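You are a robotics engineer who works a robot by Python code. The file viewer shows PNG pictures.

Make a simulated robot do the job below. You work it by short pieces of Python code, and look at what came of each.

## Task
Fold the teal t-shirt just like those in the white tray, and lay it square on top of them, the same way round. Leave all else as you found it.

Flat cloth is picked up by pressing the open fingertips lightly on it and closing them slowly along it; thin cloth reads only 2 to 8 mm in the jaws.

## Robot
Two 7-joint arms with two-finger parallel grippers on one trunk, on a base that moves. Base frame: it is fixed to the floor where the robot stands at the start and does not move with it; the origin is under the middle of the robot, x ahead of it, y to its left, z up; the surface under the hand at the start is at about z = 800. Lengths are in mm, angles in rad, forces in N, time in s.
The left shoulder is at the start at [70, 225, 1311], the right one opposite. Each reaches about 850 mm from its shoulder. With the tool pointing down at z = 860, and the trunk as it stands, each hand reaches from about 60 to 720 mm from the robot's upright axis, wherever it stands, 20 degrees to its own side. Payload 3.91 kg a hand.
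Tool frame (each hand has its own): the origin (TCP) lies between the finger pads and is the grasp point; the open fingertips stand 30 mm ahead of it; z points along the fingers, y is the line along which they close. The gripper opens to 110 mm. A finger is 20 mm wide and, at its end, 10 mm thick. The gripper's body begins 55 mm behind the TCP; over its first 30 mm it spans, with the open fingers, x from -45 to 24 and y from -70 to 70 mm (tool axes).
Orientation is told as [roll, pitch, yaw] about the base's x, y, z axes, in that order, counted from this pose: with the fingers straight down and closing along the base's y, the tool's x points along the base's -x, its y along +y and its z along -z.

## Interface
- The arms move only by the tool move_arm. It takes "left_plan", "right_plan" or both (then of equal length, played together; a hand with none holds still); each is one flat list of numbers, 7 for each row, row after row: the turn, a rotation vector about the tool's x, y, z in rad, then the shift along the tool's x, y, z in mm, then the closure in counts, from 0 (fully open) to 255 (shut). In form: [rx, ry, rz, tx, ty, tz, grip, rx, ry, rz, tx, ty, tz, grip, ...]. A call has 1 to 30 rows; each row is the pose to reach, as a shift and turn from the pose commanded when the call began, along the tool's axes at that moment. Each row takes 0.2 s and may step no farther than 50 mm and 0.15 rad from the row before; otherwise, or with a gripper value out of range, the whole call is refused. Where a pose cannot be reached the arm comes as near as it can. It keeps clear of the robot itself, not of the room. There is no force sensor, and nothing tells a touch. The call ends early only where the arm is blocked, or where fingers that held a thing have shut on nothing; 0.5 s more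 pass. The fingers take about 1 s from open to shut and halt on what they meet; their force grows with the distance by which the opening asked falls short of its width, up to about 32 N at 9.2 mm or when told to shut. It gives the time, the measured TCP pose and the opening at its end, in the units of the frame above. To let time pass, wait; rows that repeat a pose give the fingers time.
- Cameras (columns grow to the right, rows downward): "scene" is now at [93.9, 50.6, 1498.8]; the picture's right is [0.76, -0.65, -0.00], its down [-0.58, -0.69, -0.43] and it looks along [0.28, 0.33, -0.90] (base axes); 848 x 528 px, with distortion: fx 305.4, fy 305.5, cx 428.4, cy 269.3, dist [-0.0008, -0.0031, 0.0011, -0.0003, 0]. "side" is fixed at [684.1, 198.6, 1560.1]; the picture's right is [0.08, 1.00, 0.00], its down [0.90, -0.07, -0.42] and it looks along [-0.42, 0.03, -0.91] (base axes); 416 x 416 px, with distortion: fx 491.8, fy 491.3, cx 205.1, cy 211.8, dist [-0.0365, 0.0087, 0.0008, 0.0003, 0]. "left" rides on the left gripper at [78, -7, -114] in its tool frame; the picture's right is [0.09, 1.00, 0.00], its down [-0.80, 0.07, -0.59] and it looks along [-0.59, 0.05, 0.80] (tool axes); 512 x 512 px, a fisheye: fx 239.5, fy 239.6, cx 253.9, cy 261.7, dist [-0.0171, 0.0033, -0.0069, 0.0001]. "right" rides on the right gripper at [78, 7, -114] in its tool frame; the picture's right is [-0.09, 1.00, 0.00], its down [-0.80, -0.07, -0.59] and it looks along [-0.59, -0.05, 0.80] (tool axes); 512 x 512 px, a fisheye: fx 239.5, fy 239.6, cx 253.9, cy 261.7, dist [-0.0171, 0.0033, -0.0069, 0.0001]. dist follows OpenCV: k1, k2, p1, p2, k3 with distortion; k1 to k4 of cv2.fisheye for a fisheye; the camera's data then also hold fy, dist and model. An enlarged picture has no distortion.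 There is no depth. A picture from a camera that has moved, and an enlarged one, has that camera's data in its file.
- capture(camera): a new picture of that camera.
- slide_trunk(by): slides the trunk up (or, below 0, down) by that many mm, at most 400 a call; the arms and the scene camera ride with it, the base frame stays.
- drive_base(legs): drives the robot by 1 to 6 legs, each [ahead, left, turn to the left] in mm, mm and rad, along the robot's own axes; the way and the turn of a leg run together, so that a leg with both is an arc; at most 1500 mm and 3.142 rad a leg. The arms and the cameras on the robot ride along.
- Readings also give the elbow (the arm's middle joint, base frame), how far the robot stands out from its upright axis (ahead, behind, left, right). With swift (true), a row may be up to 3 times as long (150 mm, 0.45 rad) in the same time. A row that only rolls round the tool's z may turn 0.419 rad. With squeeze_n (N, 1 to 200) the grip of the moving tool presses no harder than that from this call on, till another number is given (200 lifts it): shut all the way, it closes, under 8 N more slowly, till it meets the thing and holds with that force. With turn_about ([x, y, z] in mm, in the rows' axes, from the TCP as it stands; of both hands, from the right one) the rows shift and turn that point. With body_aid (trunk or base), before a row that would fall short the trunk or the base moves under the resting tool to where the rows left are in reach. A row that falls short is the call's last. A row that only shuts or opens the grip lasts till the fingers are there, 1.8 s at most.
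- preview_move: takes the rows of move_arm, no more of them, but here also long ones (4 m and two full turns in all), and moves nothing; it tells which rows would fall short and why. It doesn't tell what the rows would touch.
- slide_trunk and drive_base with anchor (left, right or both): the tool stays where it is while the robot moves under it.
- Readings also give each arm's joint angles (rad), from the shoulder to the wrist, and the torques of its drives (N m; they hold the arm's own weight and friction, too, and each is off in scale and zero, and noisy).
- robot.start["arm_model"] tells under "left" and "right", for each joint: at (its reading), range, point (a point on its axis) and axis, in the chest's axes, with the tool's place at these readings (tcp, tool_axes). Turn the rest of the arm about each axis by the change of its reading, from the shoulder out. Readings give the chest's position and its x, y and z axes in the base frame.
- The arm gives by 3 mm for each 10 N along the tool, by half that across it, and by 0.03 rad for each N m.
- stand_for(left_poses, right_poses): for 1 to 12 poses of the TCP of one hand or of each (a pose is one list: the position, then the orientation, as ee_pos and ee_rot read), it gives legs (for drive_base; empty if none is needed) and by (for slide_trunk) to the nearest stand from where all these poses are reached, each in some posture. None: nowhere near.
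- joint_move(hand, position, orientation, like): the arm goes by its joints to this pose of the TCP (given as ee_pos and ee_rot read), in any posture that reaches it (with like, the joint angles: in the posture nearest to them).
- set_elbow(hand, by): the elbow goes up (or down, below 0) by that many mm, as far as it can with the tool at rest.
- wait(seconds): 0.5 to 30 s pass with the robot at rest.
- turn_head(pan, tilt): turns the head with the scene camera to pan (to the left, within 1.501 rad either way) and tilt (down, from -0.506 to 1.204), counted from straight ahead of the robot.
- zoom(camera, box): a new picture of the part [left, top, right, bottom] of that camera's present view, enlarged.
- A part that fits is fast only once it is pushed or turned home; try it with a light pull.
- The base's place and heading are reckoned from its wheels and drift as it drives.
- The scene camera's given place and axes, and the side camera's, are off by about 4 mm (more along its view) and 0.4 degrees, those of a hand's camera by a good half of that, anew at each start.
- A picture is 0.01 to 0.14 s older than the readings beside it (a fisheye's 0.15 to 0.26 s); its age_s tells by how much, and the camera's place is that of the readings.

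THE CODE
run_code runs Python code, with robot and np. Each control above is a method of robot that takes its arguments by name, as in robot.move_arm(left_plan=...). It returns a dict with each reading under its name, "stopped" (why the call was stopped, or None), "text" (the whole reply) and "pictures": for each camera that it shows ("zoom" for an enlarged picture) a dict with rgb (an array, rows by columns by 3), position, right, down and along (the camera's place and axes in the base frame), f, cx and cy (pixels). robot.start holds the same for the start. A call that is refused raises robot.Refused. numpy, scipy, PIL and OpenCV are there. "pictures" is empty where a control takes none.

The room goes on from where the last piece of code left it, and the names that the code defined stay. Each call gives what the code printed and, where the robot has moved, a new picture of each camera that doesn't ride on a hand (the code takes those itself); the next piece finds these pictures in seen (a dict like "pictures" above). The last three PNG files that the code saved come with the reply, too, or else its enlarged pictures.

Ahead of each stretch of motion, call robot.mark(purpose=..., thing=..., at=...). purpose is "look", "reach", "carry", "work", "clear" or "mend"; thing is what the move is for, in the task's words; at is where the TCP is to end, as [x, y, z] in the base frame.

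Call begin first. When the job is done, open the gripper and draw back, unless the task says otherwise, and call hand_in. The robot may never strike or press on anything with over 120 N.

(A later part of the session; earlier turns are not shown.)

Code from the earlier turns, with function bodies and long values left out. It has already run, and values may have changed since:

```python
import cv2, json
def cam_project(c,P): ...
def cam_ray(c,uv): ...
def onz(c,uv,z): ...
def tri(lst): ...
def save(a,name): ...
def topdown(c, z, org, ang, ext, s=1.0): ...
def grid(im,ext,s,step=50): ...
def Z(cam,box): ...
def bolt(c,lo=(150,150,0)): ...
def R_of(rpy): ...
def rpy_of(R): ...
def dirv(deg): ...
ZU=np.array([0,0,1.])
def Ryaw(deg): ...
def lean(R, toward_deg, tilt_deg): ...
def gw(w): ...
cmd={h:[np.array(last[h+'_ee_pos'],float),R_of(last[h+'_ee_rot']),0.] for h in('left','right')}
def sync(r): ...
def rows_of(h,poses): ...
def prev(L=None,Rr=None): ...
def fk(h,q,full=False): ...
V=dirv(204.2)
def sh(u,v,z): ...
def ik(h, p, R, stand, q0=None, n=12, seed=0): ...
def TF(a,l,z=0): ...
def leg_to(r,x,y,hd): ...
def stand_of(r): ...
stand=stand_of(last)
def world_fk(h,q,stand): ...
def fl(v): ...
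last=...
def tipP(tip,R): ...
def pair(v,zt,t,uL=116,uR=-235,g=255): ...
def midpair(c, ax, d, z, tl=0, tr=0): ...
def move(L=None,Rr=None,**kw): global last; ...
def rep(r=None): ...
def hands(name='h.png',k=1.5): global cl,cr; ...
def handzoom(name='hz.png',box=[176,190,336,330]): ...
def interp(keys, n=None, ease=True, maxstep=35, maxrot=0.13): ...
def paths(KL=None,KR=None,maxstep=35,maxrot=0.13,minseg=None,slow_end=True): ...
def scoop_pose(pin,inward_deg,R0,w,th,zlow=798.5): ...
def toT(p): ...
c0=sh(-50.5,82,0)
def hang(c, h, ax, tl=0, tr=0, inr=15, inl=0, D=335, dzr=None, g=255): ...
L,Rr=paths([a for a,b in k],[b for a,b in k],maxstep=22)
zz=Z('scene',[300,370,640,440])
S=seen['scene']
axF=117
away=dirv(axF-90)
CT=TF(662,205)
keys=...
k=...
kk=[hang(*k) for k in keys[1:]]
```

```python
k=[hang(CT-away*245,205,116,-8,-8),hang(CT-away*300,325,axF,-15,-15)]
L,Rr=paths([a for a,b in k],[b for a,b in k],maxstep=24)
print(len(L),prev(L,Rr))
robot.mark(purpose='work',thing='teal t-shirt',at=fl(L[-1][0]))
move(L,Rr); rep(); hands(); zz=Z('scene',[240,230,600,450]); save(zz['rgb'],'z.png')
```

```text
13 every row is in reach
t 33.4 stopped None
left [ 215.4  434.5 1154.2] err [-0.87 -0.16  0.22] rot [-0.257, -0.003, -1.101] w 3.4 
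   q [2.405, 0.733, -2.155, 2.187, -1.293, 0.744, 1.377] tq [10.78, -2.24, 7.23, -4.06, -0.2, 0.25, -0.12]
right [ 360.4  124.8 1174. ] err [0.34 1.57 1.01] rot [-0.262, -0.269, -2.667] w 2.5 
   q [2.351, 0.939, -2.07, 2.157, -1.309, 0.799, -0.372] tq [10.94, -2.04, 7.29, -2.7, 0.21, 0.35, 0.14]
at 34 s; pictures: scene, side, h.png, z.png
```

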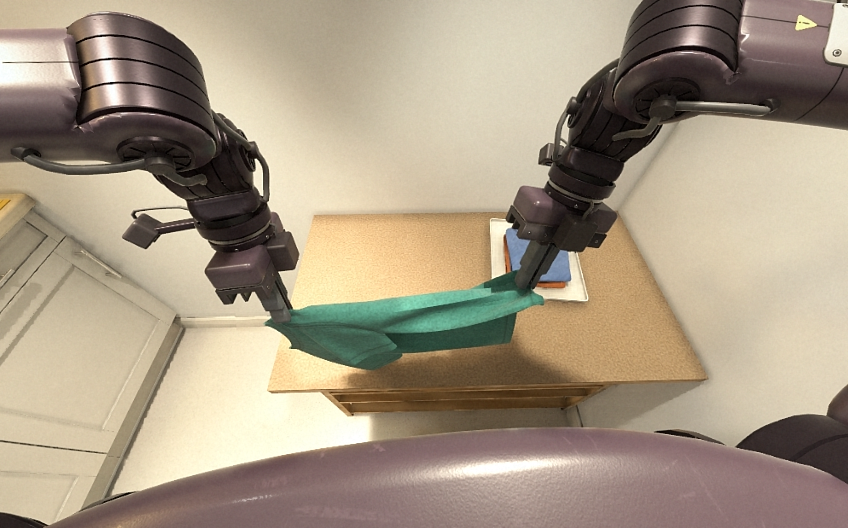

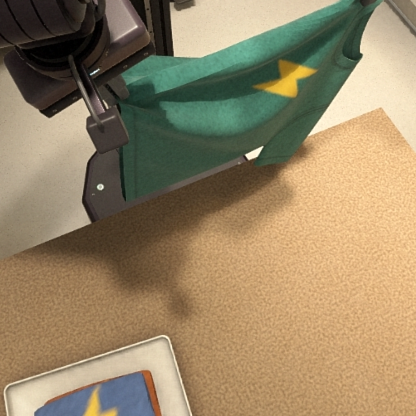

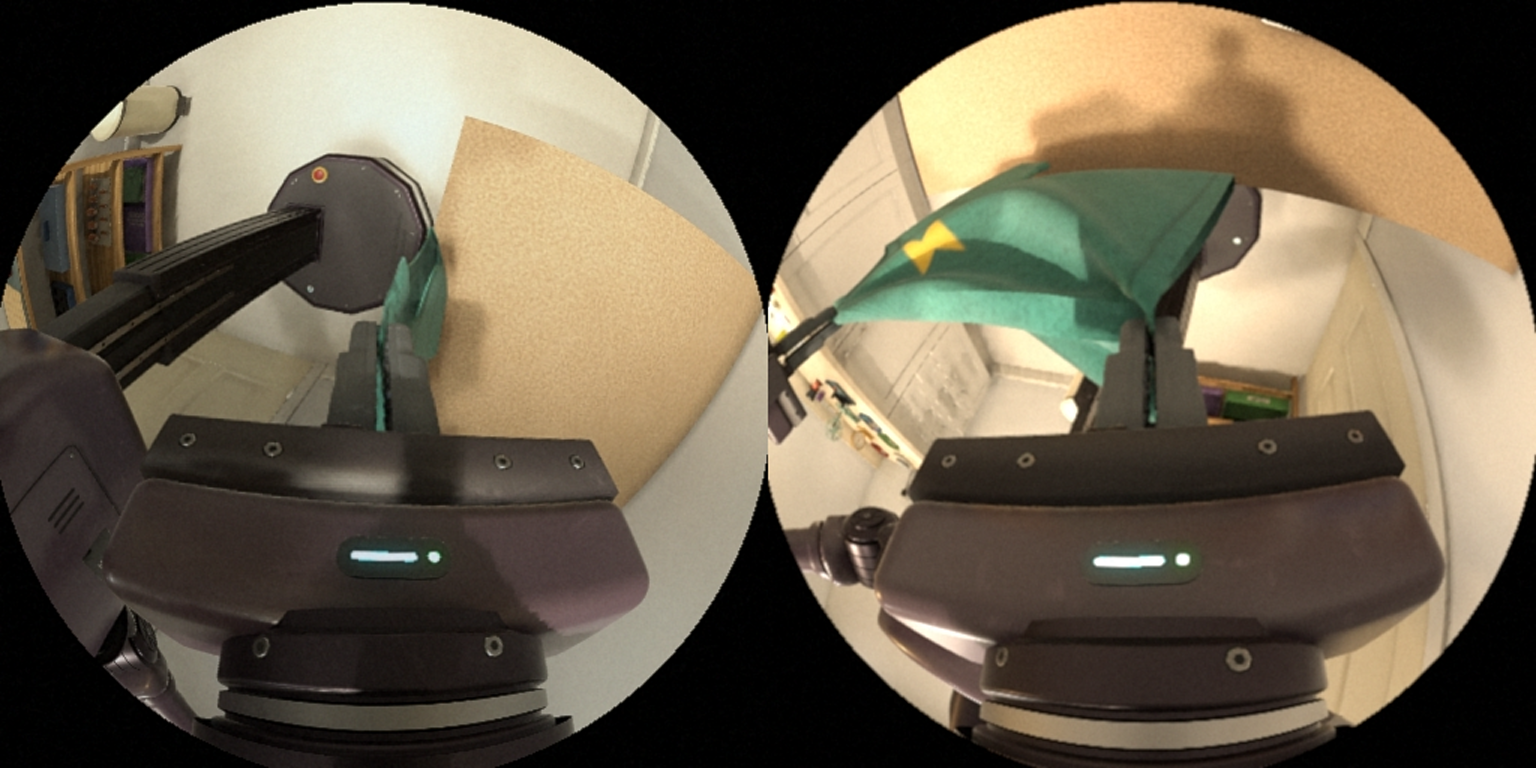

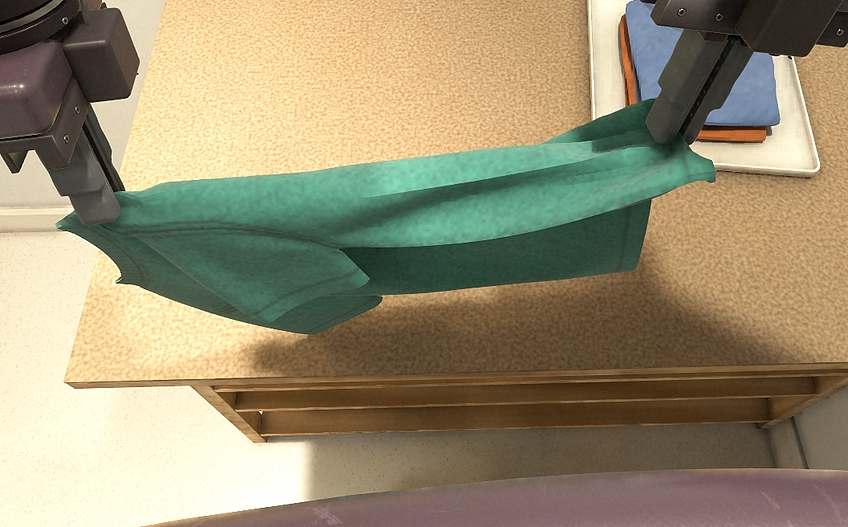

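```python
zd=Z('side',[90,0,400,230]); save(cv2.resize(zd['rgb'],None,fx=2,fy=2,interpolation=cv2.INTER_CUBIC),'z2.png')
D1=seen['side']
for a,b in [((308,334),(286,163)),((382,300),(256,166)),((637,270),(128,203))]:
    p,e=tri([(zz,a),(D1,b)]); print(toT(p),p[2],e)
for h in cmd:
    p=cmd[h][0]+30*cmd[h][1][:,2]; print(h,toT(p),p[2])
```

```text
[367.97 267.06] 812.6791558899895 [0.4, 0.4]
[379.19 193.7 ] 871.2920817659909 [2.3, 2.3]
[380.95 -23.71] 924.8047230226938 [6.1, 6.1]
left [343.6  334.14] 1125.0
right [372.1   0.1] 1145.0
at 35 s; pictures: z2.png
```

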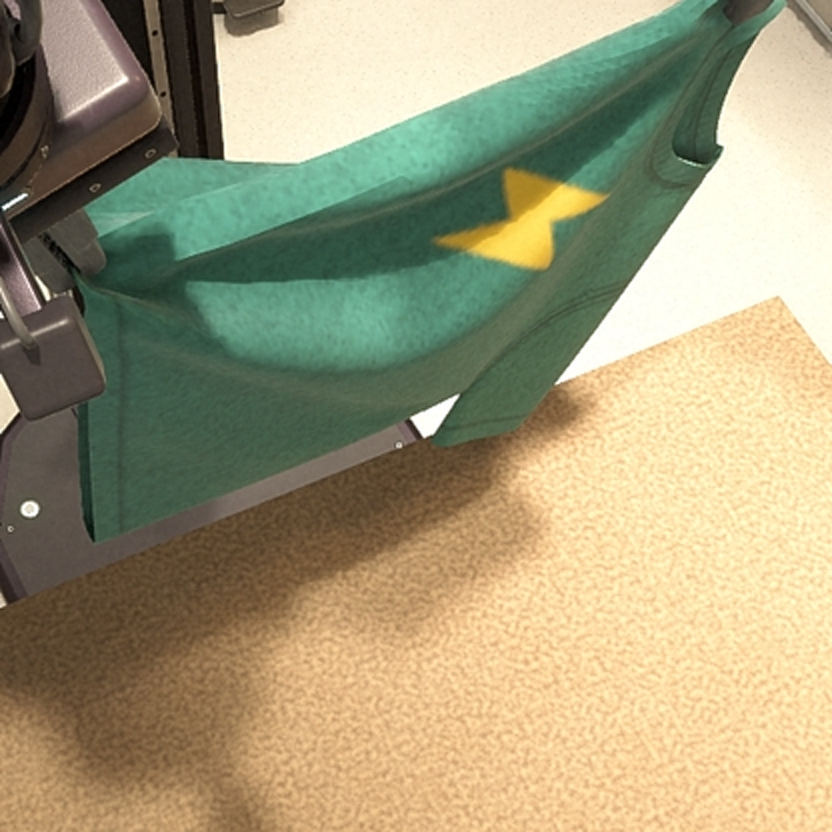

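```python
def hang2(c,h,ax,tl,tr,D=341,dzr=20,offr=13,inr=15,g=255):
    RL=lean(Ryaw(ax-180),ax-90,tl); RR=lean(lean(Ryaw(ax+90),ax,inr),ax-90,tr)
    return (tipP(c+dirv(ax)*D/2+ZU*(800+h),RL),RL,g),(tipP(c-dirv(ax)*D/2+dirv(ax+90)*offr+ZU*(800+h+dzr),RR),RR,g)
k=[hang2(CT-away*330,322,axF,-19,-19),hang2(CT-away*290,296,axF,-18,-17),hang2(CT-away*200,207,axF,-12,-10),hang2(CT-away*100,107,axF,-6,0),hang2(CT-away*12,19,axF,0,8,dzr=18,offr=11)]
L,Rr=paths([a for a,b in k],[b for a,b in k],maxstep=21)
print(len(L),prev(L,Rr))
```

```text
24 every row is in reach
at 35 s; pictures: scene, side
```

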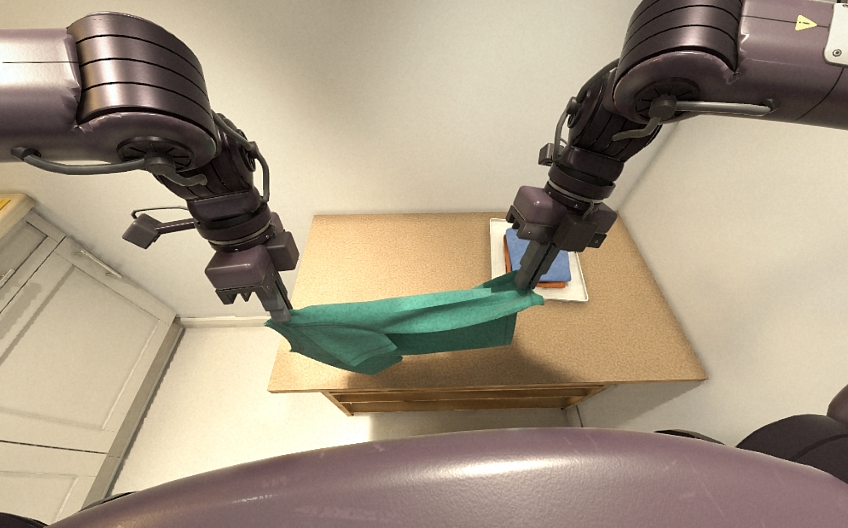

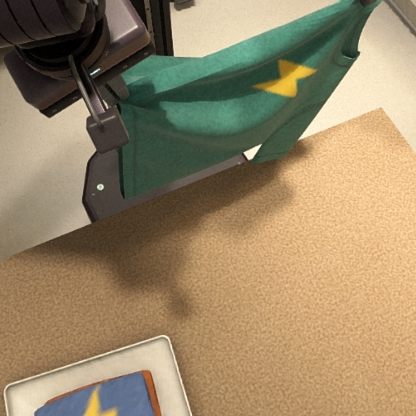

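```python
k[0]=hang2(CT-away*322,322,axF,-18,-18); k[1]=hang2(CT-away*284,296,axF,-17,-16)
L,Rr=paths([a for a,b in k[:3]],[b for a,b in k[:3]],maxstep=20)
robot.mark(purpose='work',thing='teal t-shirt',at=fl(k[-1][0][0]))
move(L,Rr); rep(); zz=Z('scene',[260,220,580,420]); save(zz['rgb'],'z.png')
```

```text
t 38.0 stopped None
left [ 302.7  481.9 1036.3] err [ 0.06 -0.14 -0.04] rot [-0.206, 0.002, -1.105] w 3.4 
   q [2.054, 0.572, -2.267, 1.813, -1.152, 0.482, 1.192] tq [15.34, -1.01, 7.78, -2.57, -0.29, 0.11, -0.09]
right [ 448.2  166.  1056.3] err [-0.12  1.16  0.76] rot [-0.26, -0.181, -2.67] w 2.5 
   q [2.051, 0.756, -2.206, 1.845, -1.061, 0.539, -0.52] tq [14.78, -1.23, 7.78, -1.82, 0.15, 0.38, 0.02]
at 38 s; pictures: scene, side, z.png
```

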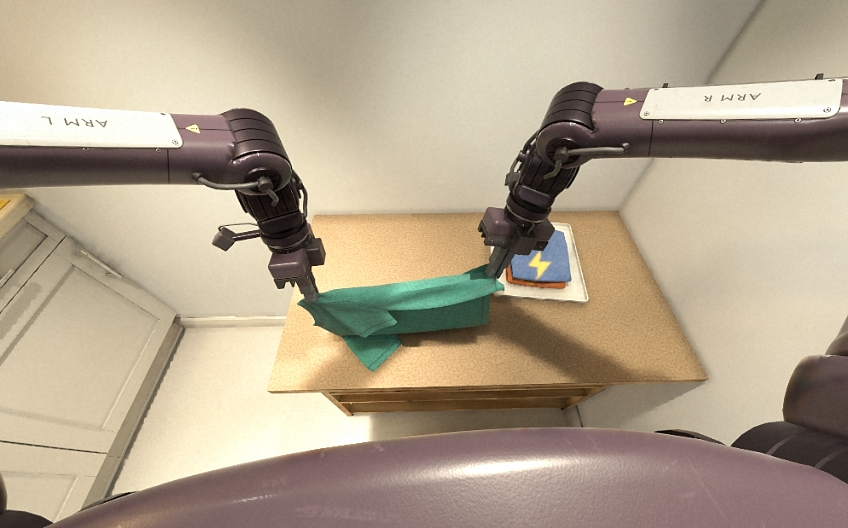

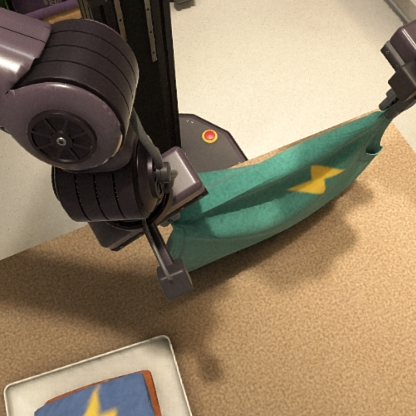

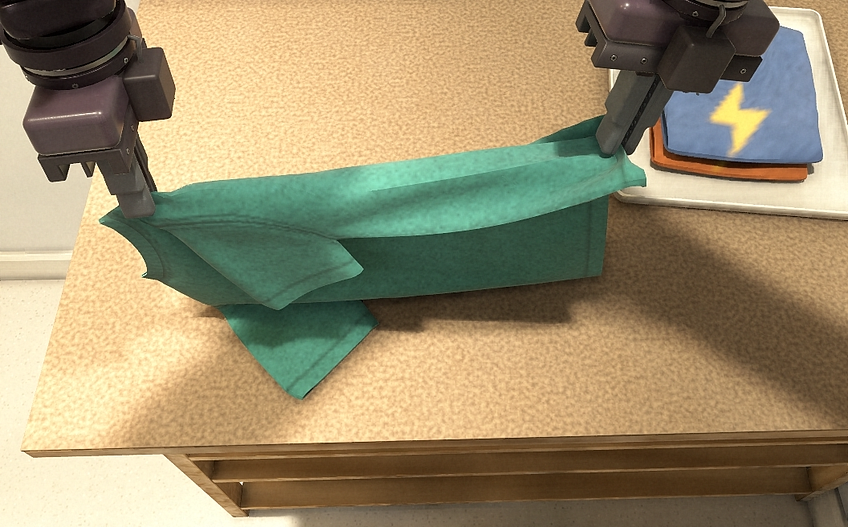

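```python
for uv in [(301,398),(378,323),(222,312)]: print(toT(onz(zz,[uv],803)[0]))
tipB=onz(zz,[(301,398)],803)[0]
print((CT-tipB)@away, (CT-tipB)@dirv(axF))
for ex in (10,20,30):
    C2=CT+away*ex
    kk=[hang2(CT-away*150+away*ex*.7,165,axF,-9,-4),hang2(C2-away*100,107,axF,-4,4),hang2(C2-away*12,19,axF,3,10,dzr=18,offr=11),hang2(C2,7,axF,4,12,dzr=2,offr=-5)]
    print(ex,prev([a for a,b in kk],[b for a,b in kk]))
```

```text
[369.12 262.22]
[435.81 196.49]
[450.62 341.57]
283.56172788359027 -92.98459103773239
10 every row is in reach
20 every row is in reach
30 left hand would fall short: row 4 (row 4: joint 3 at its end (1 is at the shoulder); short by 5.0 mm and 0.0 rad; another posture of the arm reaches the last pose; with body_aid the robot looks for a place from which the rows are in reach)
at 38 s; pictures: scene, side
```

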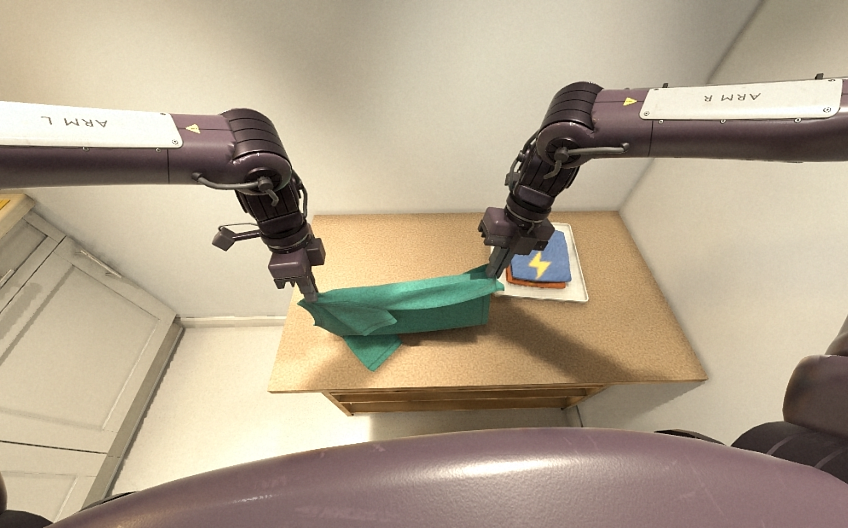

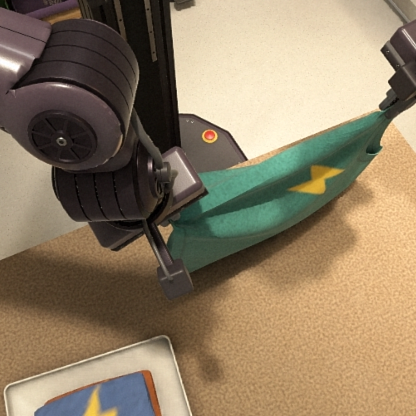

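```python
C2=CT+away*20
kk=[hang2(CT-away*140,172,axF,-9,-4),hang2(C2-away*100,107,axF,-4,4),hang2(C2-away*12,19,axF,3,10,dzr=18,offr=11)]
L,Rr=paths([a for a,b in kk],[b for a,b in kk],maxstep=20)
print(len(L),prev(L,Rr))
move(L,Rr); rep(); hands(); zz=Z('scene',[300,210,540,390]); save(zz['rgb'],'z.png')
```

```text
15 every row is in reach
t 42.6 stopped None
left [481.7 573.1 848.6] err [ 0.68  0.17 -0.36] rot [0.052, 0.004, -1.098] w 3.4 
   q [1.367, 0.101, -2.217, 0.529, -0.967, 0.396, 0.696] tq [20.05, 0.85, 4.42, -4.1, -0.1, -0.22, -0.16]
right [625.7 257.4 865.3] err [-0.77  1.79 -0.24] rot [-0.262, 0.171, -2.667] w 2.5 
   q [1.456, 0.326, -2.192, 0.89, -0.648, 0.394, -0.845] tq [20.22, 1.43, 5.52, -2.49, 0.57, 0.14, 0.03]
at 43 s; pictures: scene, side, h.png, z.png
```

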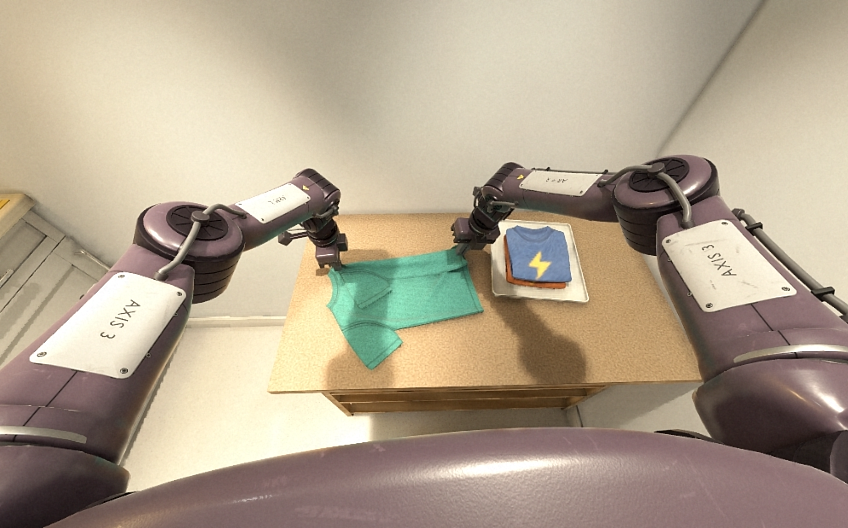

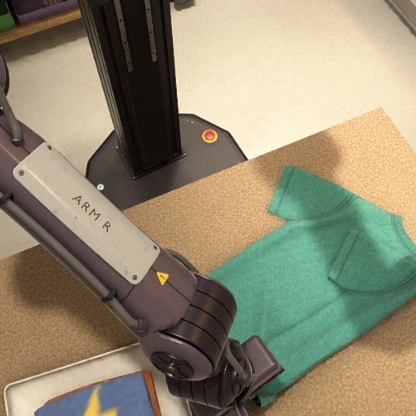

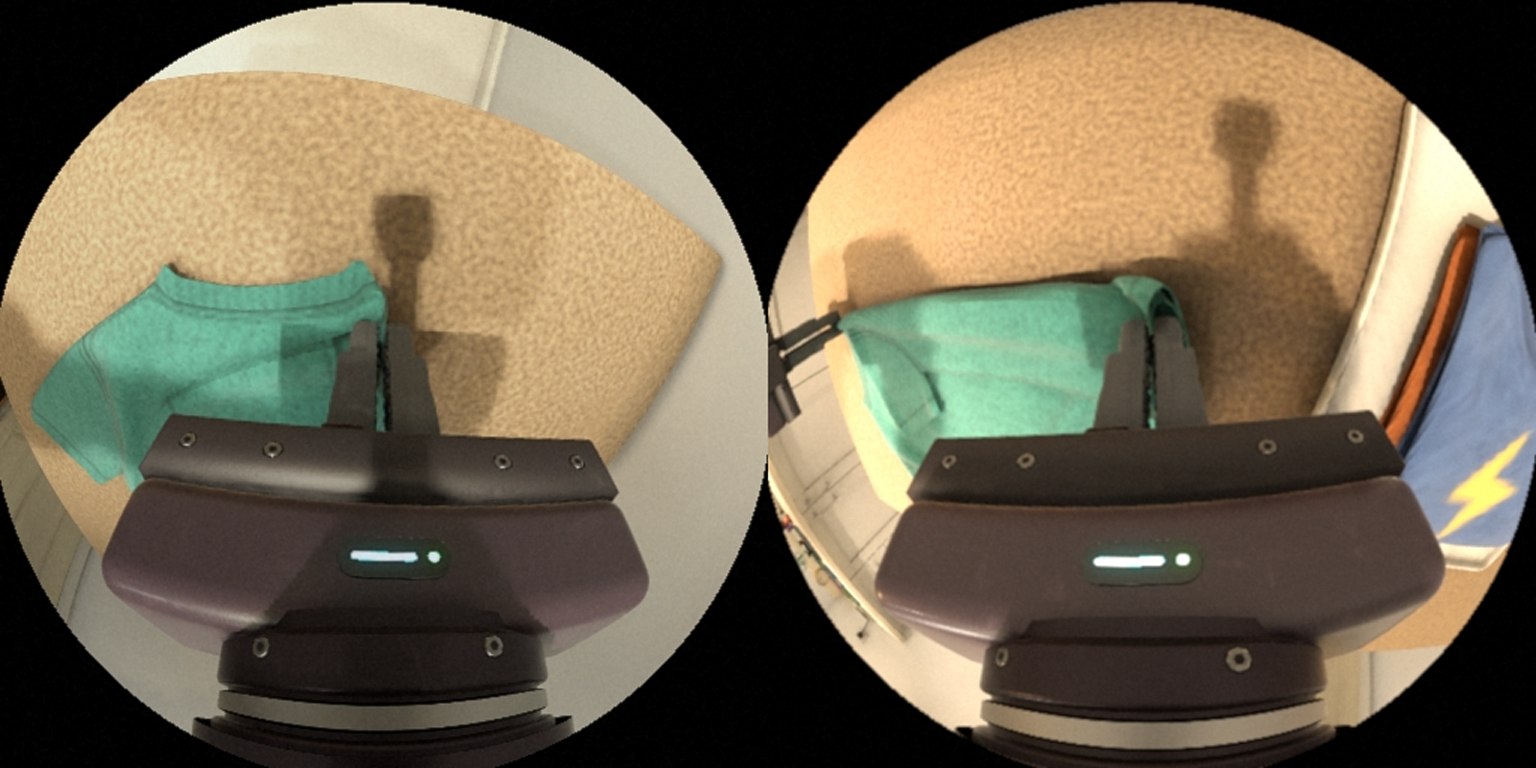

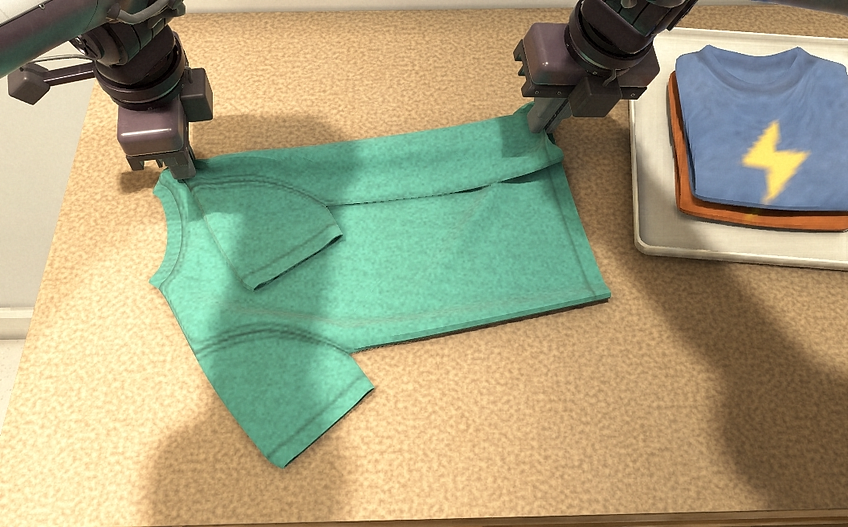

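```python
U2=dirv(axF);V2=dirv(axF+90);O2=C2-away*64+U2*50
def s2(u,v,z=0): return O2+u*U2+v*V2+z*ZU
def to2(p): d=np.asarray(p)-O2; return np.array([d@U2,d@V2,p[2]])
def view2(c,z,name,ext=(-290,200,-150,270),s=2):
    im=grid(topdown(c,z,O2,np.radians(axF),ext,s),ext,s); save(im,name); return im
view2(zz,804,'a0.png'); view2(seen['side'],804,'a1.png')
for h in cmd: print(h,to2(cmd[h][0]+30*cmd[h][1][:,2]))
```

```text
left [120.5 -52.  819. ]
right [-220.5  -41.   837. ]
at 43 s; pictures: a0.png, a1.png
```

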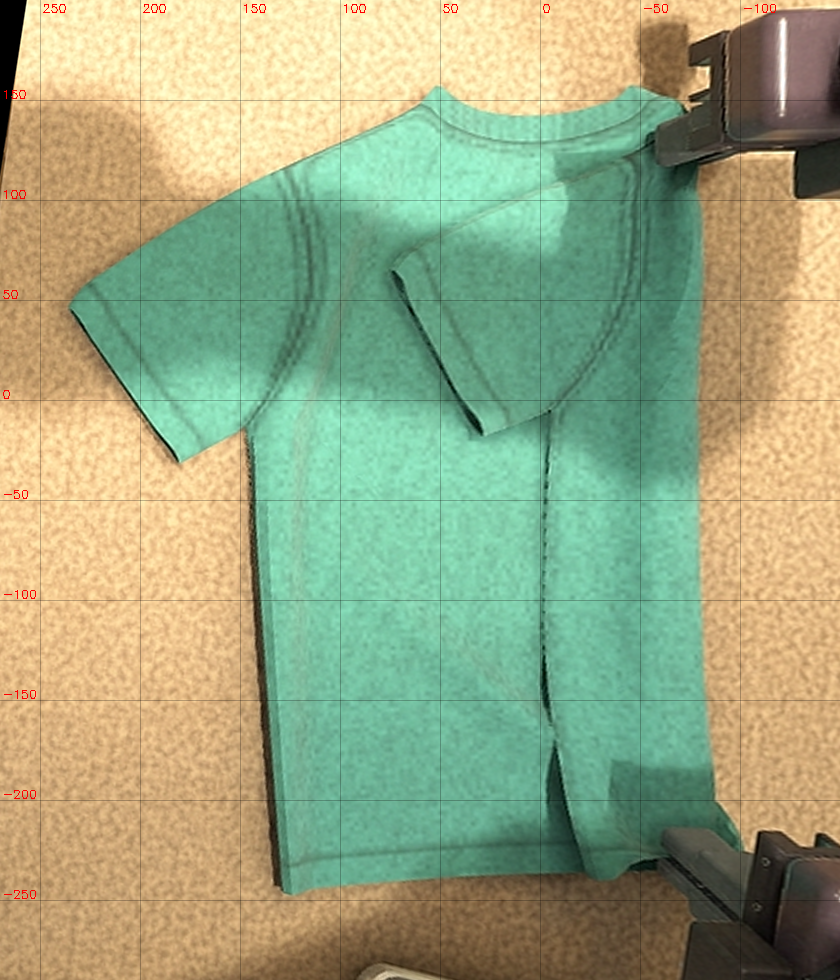

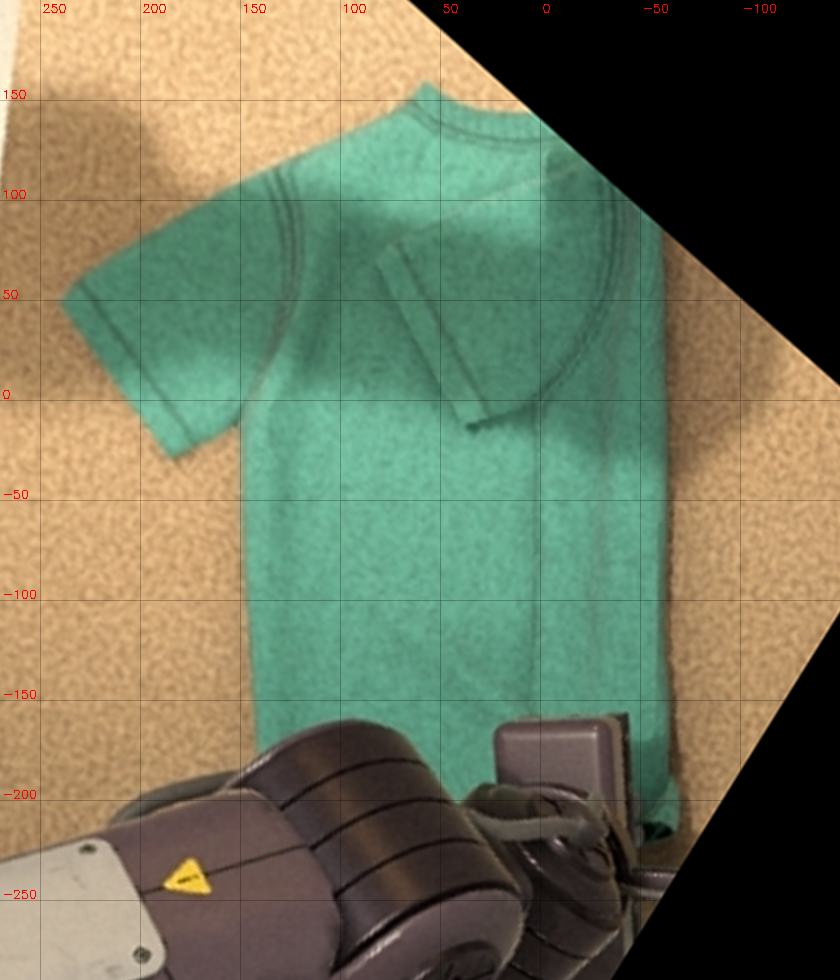

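```python
def Lp(u,v,h,t,w): 
    R=lean(Ryaw(axF-180),axF-90,t); return (tipP(s2(u,v,800+h),R),R,gw(w))
def Rp(u,v,h,t,w,inr=15):
    R=lean(lean(Ryaw(axF+90),axF,inr),axF-90,t); return (tipP(s2(u,v,800+h),R),R,gw(w))
L=[Lp(120,-57,14,4,0),Lp(119,-62,9,5,0),Lp(119,-64,7,6,0),Lp(119,-64,7,6,0)]
Rr=[Rp(-220,-56,28,12,0),Rp(-219,-71,16,14,0),Rp(-218,-78,10,15,0),Rp(-218,-79,9,15,0)]
L2=[Lp(119,-65,7,7,26),Lp(119,-69,8,8,26),Lp(119,-74,9,9,26),Lp(119,-80,12,11,26),Lp(119,-86,20,12,26),Lp(119,-86,38,12,26),Lp(119,-75,65,11,30),Lp(119,-55,85,9,36)]
R2=[Rp(-219,-79,9,15,30),Rp(-224,-79,10,15,30),Rp(-230,-79,11,15,30),Rp(-237,-79,14,15,30),Rp(-244,-79,22,15,30),Rp(-246,-78,40,14,30),Rp(-246,-68,65,12,34),Rp(-246,-50,85,10,38)]
print(prev(L+L2,Rr+R2))
```

```text
every row is in reach
at 43 s; pictures: scene, side
```

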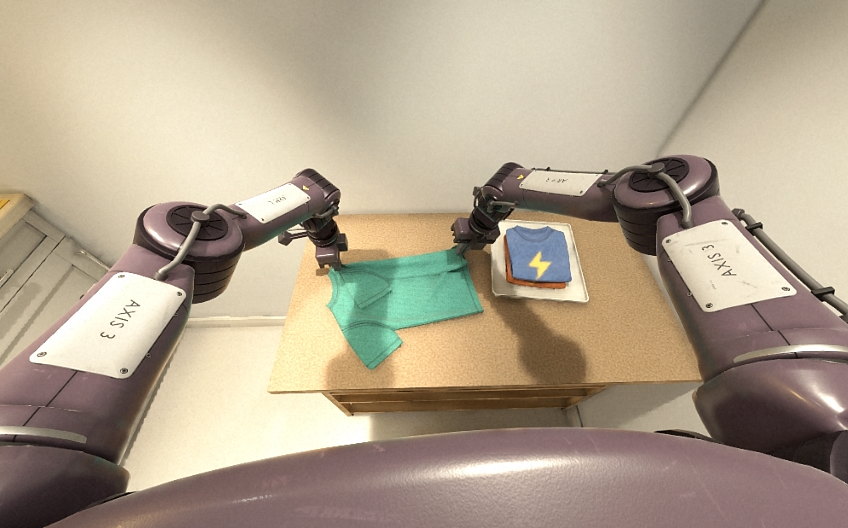

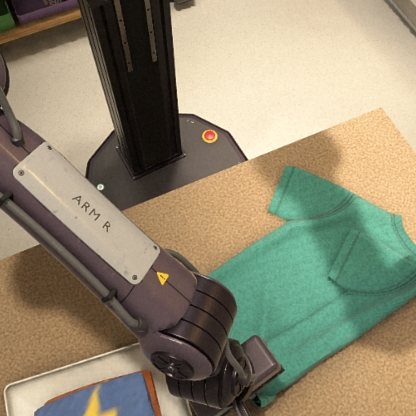

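```python
L=L[:3];Rr=Rr[:2]+[Rp(-218,-79,9,15,0)]
robot.mark(purpose='work',thing='teal t-shirt',at=fl(L[-1][0]))
move(L,Rr); rep()
L2=[Lp(119,-64,7,6,16),Lp(119,-69,8,8,26)]+L2[2:]
R2=[Rp(-218,-79,9,15,16)]+R2[1:]
robot.mark(purpose='clear',thing='teal t-shirt',at=fl(L2[-1][0]))
move(L2,R2); rep(); hands(); zz=Z('scene',[300,210,540,390]); save(zz['rgb'],'z.png'); view2(zz,804,'a0.png')
```

```text
t 44.4 stopped None
left [491.3 576.1 837.3] err [ 0.31 -0.23  0.46] rot [0.105, 0.002, -1.1] w 3.4 
   q [1.332, 0.082, -2.22, 0.482, -0.909, 0.368, 0.7] tq [18.74, 0.19, 3.38, -4.13, 0.15, -0.15, -0.1]
right [656.4 274.9 837.2] err [-0.59  0.93  0.21] rot [-0.264, 0.255, -2.669] w 2.5 
   q [1.332, 0.192, -2.218, 0.597, -0.546, 0.456, -0.881] tq [20.23, 1.13, 3.42, -3.29, 0.55, 0.11, 0.05]
t 52.5 stopped None
left [481.9 571.6 914. ] err [ 0.31  0.07 -0.63] rot [0.157, 0.002, -1.101] w 36.3 
   q [1.539, 0.33, -2.072, 0.97, -1.002, 0.14, 0.78] tq [19.56, -0.13, 6.95, -2.95, 0.2, -0.1, -0.17]
right [646.  238.3 913.4] err [-0.06  1.33 -0.14] rot [-0.26, 0.173, -2.667] w 37.6 
   q [1.555, 0.396, -2.182, 0.951, -0.719, 0.433, -0.88] tq [19.37, 0.89, 5.74, -2.49, 0.61, 0.17, 0.05]
at 53 s; pictures: scene, side, h.png, z.png, a0.png
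```

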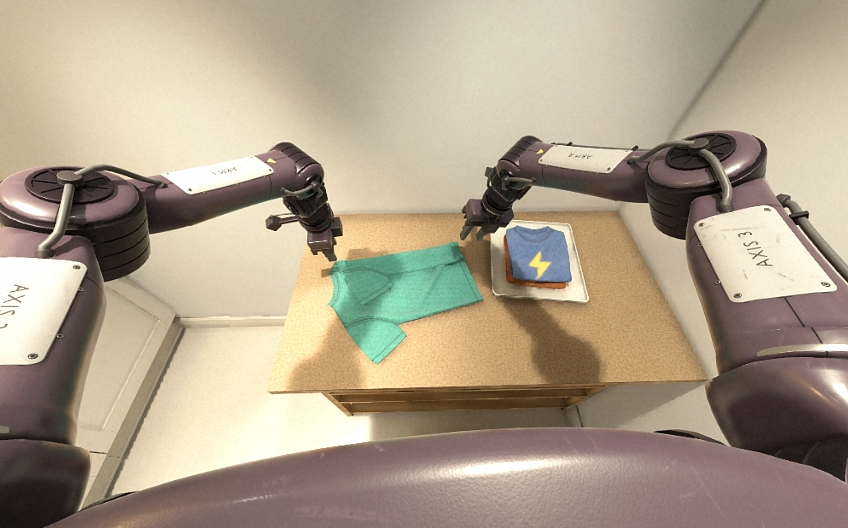

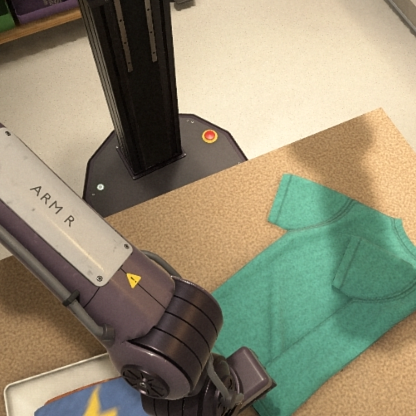

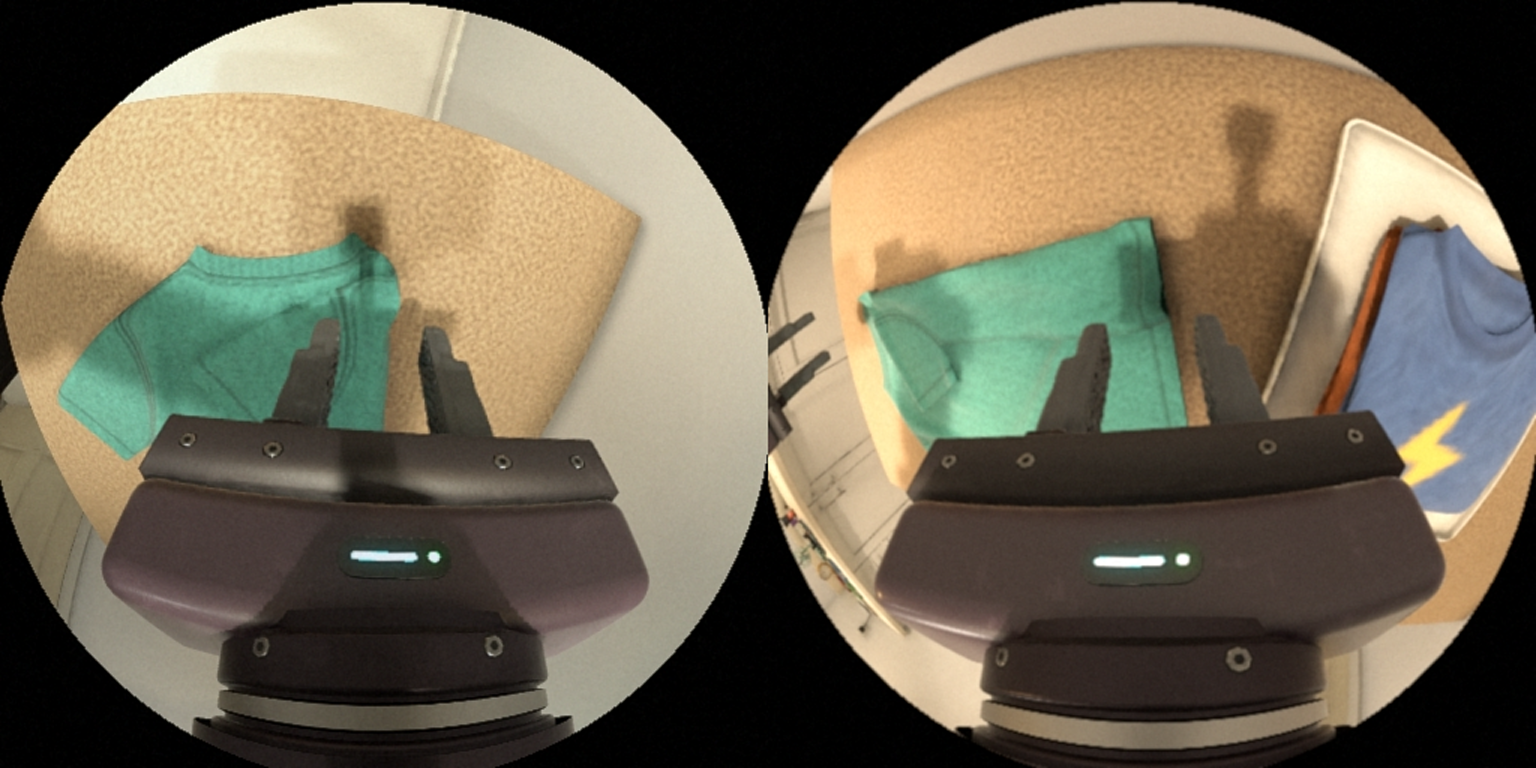

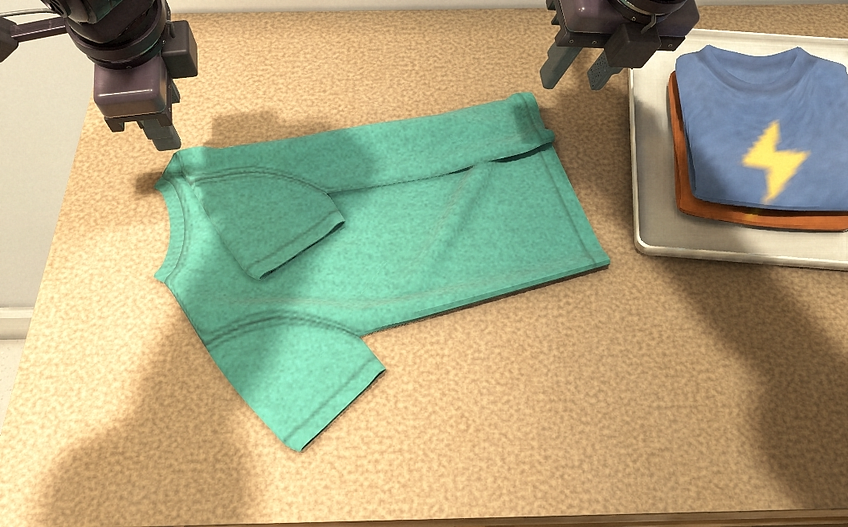

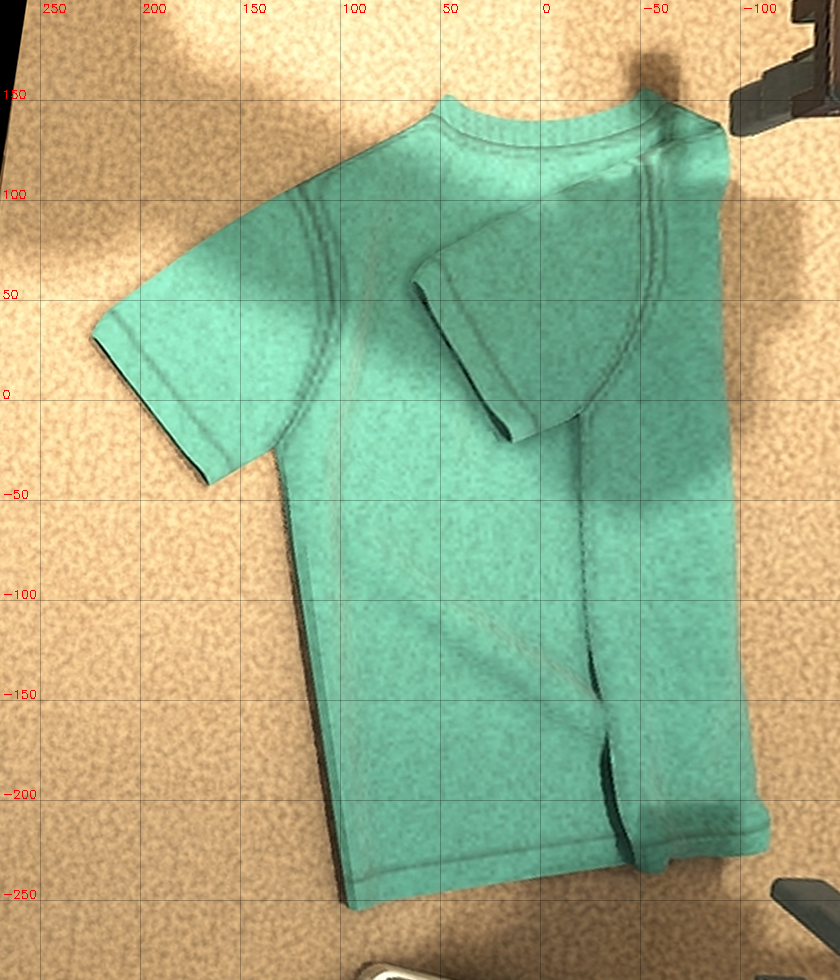

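```python
ax3=122.5; U3=dirv(ax3);V3=dirv(ax3+90); O3=s2(150,1)-150*U3
def s3(u,v,z=0): return O3+u*U3+v*V3+z*ZU
def to3(p): d=np.asarray(p)-O3; return np.array([d@U3,d@V3,p[2]])
def view3(c,z,name,ext=(-290,200,-150,270),s=2):
    im=grid(topdown(c,z,O3,np.radians(ax3),ext,s),ext,s); save(im,name); return im
def pose3(u,v,h,yaw,lv=0,lu=0,w=0):
    # lv: fingers lean away from the robot (-v); lu: toward the collar (+u)
    R=lean(lean(Ryaw(ax3+yaw),ax3,lu),ax3-90,lv); return (tipP(s3(u,v,800+h),R),R,gw(w))
seqL=[(45,212,30,-180,3),(45,212,0,-180,5),(45,80,120,-180,-10),(45,-35,12,-180,-25),(-100,-70,80,-135,0,0),(-215,-62,0,-90-180,0,7),(-50,-62,140,-270,0,-10),(100,-62,15,-270,0,-25),(-40,-62,0,-270,0,0)]
seqR=[(-225,125,30,0,3),(-225,125,0,0,5),(-225,80,40,0,-10),(-225,50,12,0,-25),(-215,100,80,-45,0,0),(-215,62,0,-90,0,7),(-50,62,140,-90,0,-10),(100,62,15,-90,0,-25),(-40,62,0,-90,0,0)]
seqL[4]=(-100,-70,80,-225,0,0)
for sa,sl,hd,cz in [(115,135,17,1170),(115,135,10,1170),(115,170,10,1170)]:
    s_=TF(sa,sl); st_=(s_[0],s_[1],hd,cz); print(sa,sl,hd,cz)
    q={'left':np.array([1.9,0.6,-2.1,1.9,-1.15,0.2,1.2]),'right':np.array([1.9,0.6,-2.1,1.9,-1.15,0.2,0.9])}
    for a,b in zip(seqL,seqR):
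        s=''
        for h,pz in(('left',pose3(*a)),('right',pose3(*b))):
            o=ik(h,pz[0],pz[1],st_,q[h]); q[h]=o[2]; s+=f' | {o[1]:.0f} {o[2]}'
        print(s)
```

```text
115 135 17 1170
 | 0 [ 1.9   0.6  -2.11  2.44 -1.16 -0.12  2.02] | 0 [ 1.86  0.51 -2.09  1.9  -1.12  0.08  1.08]
 | 0 [ 1.79  0.56 -2.14  2.4  -1.16 -0.27  2.01] | 0 [ 1.75  0.54 -2.05  1.88 -1.11 -0.05  1.05]
 | 0 [ 2.17  0.64 -2.2   1.94 -1.19  0.53  1.48] | 0 [ 1.9   0.23 -2.22  1.47 -1.15  0.51  0.92]
 | 0 [ 1.75  0.19 -2.5   0.95 -1.17  1.01  0.95] | 0 [ 1.63 -0.23 -2.57  0.64 -1.45  1.06  0.4 ]
 | 0 [ 1.87  0.05 -2.21  1.05 -1.17  0.56  0.5 ] | 0 [ 2.01  0.4  -2.12  1.79 -1.13  0.31  1.86]
 | 26 [ 1.64 -0.4  -2.57  0.57 -0.94  0.8  -0.08] | 0 [ 1.65  0.44 -1.95  1.52 -1.14  0.17  2.4 ]
 | 0 [ 2.01  0.42 -2.1   1.4  -1.12  0.51 -0.28] | 0 [ 2.12 -0.27 -2.06  1.33 -1.27  0.62  2.81]
 | 0 [ 1.48  1.03 -1.72  1.52 -1.03  0.28 -0.77] | 93 [ 1.47 -0.4  -1.7   1.07 -1.47 -0.2   2.74]
 | 0 [ 1.69  0.27 -2.1   1.19 -1.15  0.29 -0.35] | 0 [ 1.63 -0.12 -1.93  1.28 -1.24  0.17  2.71]
115 135 10 1170
 | 0 [ 1.63  0.84 -1.87  2.51 -1.41 -0.22  2.05] | 0 [ 1.85  0.33 -2.07  1.78 -1.1   0.13  1.04]
 | 0 [ 1.77  0.72 -2.16  2.48 -1.2  -0.33  2.07] | 0 [ 1.74  0.36 -2.04  1.77 -1.09  0.01  1.  ]
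 | 0 [ 2.21  0.84 -2.23  2.04 -1.26  0.48  1.5 ] | 0 [ 1.87  0.03 -2.21  1.32 -1.15  0.58  0.86]
 | 0 [ 1.78  0.45 -2.41  1.13 -1.22  0.86  0.97] | 16 [ 1.62 -0.36 -2.57  0.59 -1.4   1.06  0.42]
 | 0 [ 1.91  0.28 -2.19  1.24 -1.17  0.48  0.56] | 0 [ 1.98  0.22 -2.09  1.66 -1.11  0.37  1.81]
 | 7 [ 1.55 -0.36 -2.57  0.39 -1.16  0.83 -0.26] | 0 [ 1.64  0.24 -1.95  1.37 -1.14  0.23  2.34]
 | 0 [ 2.04  0.63 -2.11  1.54 -1.16  0.44 -0.25] | 2 [ 1.99 -0.4  -1.9   1.1  -1.47  0.48  2.61]
 | 0 [ 1.38  1.25 -1.61  1.62 -1.05  0.24 -0.78] | 116 [ 1.33 -0.4  -1.57  1.12 -1.47 -0.43  2.62]
 | 0 [ 1.71  0.49 -2.09  1.35 -1.16  0.22 -0.3 ] | 0 [ 1.61 -0.29 -1.92  1.11 -1.26  0.19  2.6 ]
115 170 10 1170
 | 0 [ 1.9   0.57 -2.11  2.47 -1.16 -0.13  2.19] | 0 [ 1.85  0.43 -2.08  1.81 -1.11  0.12  0.96]
 | 0 [ 1.79  0.53 -2.15  2.42 -1.16 -0.27  2.19] | 0 [ 1.74  0.46 -2.04  1.8  -1.1  -0.01  0.92]
 | 0 [ 2.18  0.74 -2.19  2.02 -1.21  0.49  1.59] | 0 [ 1.88  0.11 -2.23  1.36 -1.15  0.56  0.8 ]
 | 0 [ 1.77  0.39 -2.39  1.12 -1.19  0.87  1.04] | 12 [ 1.61 -0.31 -2.57  0.56 -1.46  1.03  0.31]
 | 0 [ 1.89  0.17 -2.2   1.16 -1.16  0.51  0.6 ] | 0 [ 1.99  0.31 -2.11  1.7  -1.12  0.35  1.75]
 | 18 [ 1.55 -0.4  -2.57  0.39 -1.11  0.83 -0.18] | 0 [ 1.65  0.32 -1.97  1.41 -1.14  0.23  2.29]
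 | 0 [ 2.03  0.54 -2.09  1.5  -1.13  0.45 -0.19] | 0 [ 2.13 -0.32 -2.05  1.3  -1.26  0.62  2.73]
 | 0 [ 1.38  1.19 -1.62  1.66 -1.03  0.2  -0.7 ] | 97 [ 1.43 -0.4  -1.67  1.14 -1.47 -0.27  2.68]
 | 0 [ 1.71  0.39 -2.09  1.3  -1.15  0.25 -0.25] | 0 [ 1.63 -0.18 -1.94  1.24 -1.24  0.18  2.62]
at 53 s; pictures: none, as the robot has not moved
```

```python
def test(sa,sl,hd,cz,sL,sR,ql=1.2,qr=0.9):
    s_=TF(sa,sl); st_=(s_[0],s_[1],hd,cz); print(sa,sl,hd,cz)
    q={'left':np.array([1.9,0.6,-2.1,1.9,-1.15,0.2,ql]),'right':np.array([1.9,0.6,-2.1,1.9,-1.15,0.2,qr])}
    for a,b in zip(sL,sR):
        s=''
        for h,pz in(('left',pose3(*a)),('right',pose3(*b))):
            o=ik(h,pz[0],pz[1],st_,q[h]); q[h]=o[2]; s+=f' | {o[1]:.0f} {o[2]}'
        print(s)
sL=[(45,212,0,-180,5),(45,80,120,-180,-10),(45,-35,12,-180,-18),(-100,-70,80,-225,0,0),(-215,-62,0,-270,0,7),(-120,-62,100,-270,0,0)]
sR=[(-225,125,0,0,5),(-225,80,40,0,-10),(-225,50,12,0,-22),(-215,100,80,-45,0,0),(-215,62,0,-90,0,7),(-120,62,100,-90,0,0)]
test(110,90,20,1220,sL,sR); test(110,90,17,1190,sL,sR)
sL=[(50,-62,100,-270,0,0),(105,-62,15,-270,0,-18),(-40,-62,0,-270,0,7),(-40,-62,220,-270,0,0)]
sR=[(50,62,100,-90,0,0),(105,62,15,-90,0,-18),(-40,62,0,-90,0,7),(-40,62,220,-90,0,0)]
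test(110,280,20,1220,sL,sR,-0.3,2.4); test(110,300,17,1190,sL,sR,-0.3,2.4)
print(toT(s3(-215,-62)),toT(s3(-215,62)),toT(s3(105,62)),toT(s3(45,212)))
```

```text
110 90 20 1220
 | 0 [ 1.52  0.76 -2.07  2.28 -1.18 -0.46  1.67] | 0 [ 1.57  0.46 -2.01  1.77 -1.1  -0.15  1.07]
 | 0 [ 2.02  0.67 -2.2   1.86 -1.19  0.41  1.33] | 0 [ 1.75  0.18 -2.18  1.37 -1.14  0.42  0.96]
 | 0 [ 1.61  0.26 -2.33  0.9  -1.2   0.72  0.86] | 0 [ 1.62 -0.2  -2.57  0.78 -1.12  0.99  0.77]
 | 0 [ 1.73  0.07 -2.16  0.95 -1.17  0.46  0.36] | 0 [ 1.85  0.34 -2.09  1.71 -1.12  0.2   1.92]
 | 28 [ 1.49 -0.4  -2.57  0.46 -0.95  0.72 -0.2 ] | 0 [ 1.48  0.38 -1.87  1.41 -1.14  0.06  2.39]
 | 0 [ 1.78  0.02 -2.18  0.96 -1.17  0.51 -0.37] | 0 [ 1.81  0.04 -1.98  1.42 -1.21  0.29  2.74]
110 90 17 1190
 | 0 [ 1.65  0.83 -2.11  2.39 -1.21 -0.39  1.77] | 0 [ 1.68  0.38 -2.04  1.78 -1.1  -0.06  1.1 ]
 | 0 [ 2.13  0.75 -2.24  1.92 -1.23  0.46  1.35] | 0 [ 1.82  0.1  -2.19  1.35 -1.14  0.52  0.96]
 | 0 [ 1.71  0.39 -2.32  1.06 -1.21  0.7   0.91] | 0 [ 1.59 -0.31 -2.57  0.6  -1.33  1.05  0.56]
 | 0 [ 1.83  0.17 -2.18  1.09 -1.17  0.48  0.42] | 0 [ 1.93  0.26 -2.09  1.69 -1.12  0.3   1.92]
 | 15 [ 1.51 -0.4  -2.57  0.37 -1.1   0.79 -0.3 ] | 0 [ 1.57  0.3  -1.91  1.4  -1.15  0.14  2.42]
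 | 0 [ 1.87  0.12 -2.2   1.09 -1.17  0.54 -0.31] | 0 [ 1.88 -0.03 -1.99  1.39 -1.21  0.39  2.73]
110 280 20 1220
 | 0 [ 1.82  0.06 -2.14  1.16 -1.15  0.44 -0.22] | 0 [ 1.83  0.15 -1.97  1.65 -1.19  0.23  2.84]
 | 0 [ 1.43  0.54 -1.77  1.37 -1.    0.09 -0.51] | 0 [ 1.59 -0.36 -2.1   1.13 -1.4   0.15  2.84]
 | 19 [ 1.55 -0.4  -2.5   0.62 -0.96  0.67 -0.12] | 0 [ 1.48  0.5  -1.87  1.6  -1.14 -0.01  2.45]
 | 0 [ 2.07 -0.32 -2.41  0.86 -1.04  0.99 -0.1 ] | 0 [ 2.22  0.38 -2.08  1.79 -1.2   0.53  2.71]
110 300 17 1190
 | 0 [ 1.91  0.09 -2.16  1.23 -1.14  0.5  -0.15] | 0 [ 1.93  0.14 -1.98  1.67 -1.18  0.32  2.81]
 | 0 [ 1.51  0.6  -1.8   1.47 -1.01  0.11 -0.41] | 0 [ 1.71 -0.36 -2.1   1.23 -1.38  0.23  2.85]
 | 13 [ 1.63 -0.4  -2.55  0.66 -0.96  0.77 -0.04] | 0 [ 1.59  0.48 -1.92  1.63 -1.14  0.07  2.45]
 | 0 [ 2.14 -0.31 -2.45  0.88 -1.01  1.07 -0.05] | 0 [ 2.29  0.34 -2.1   1.75 -1.2   0.62  2.65]
[732.75  55.22] [611.74  28.17] [541.93 340.46] [408.64 249.19]
at 53 s; pictures: none, as the robot has not moved
```

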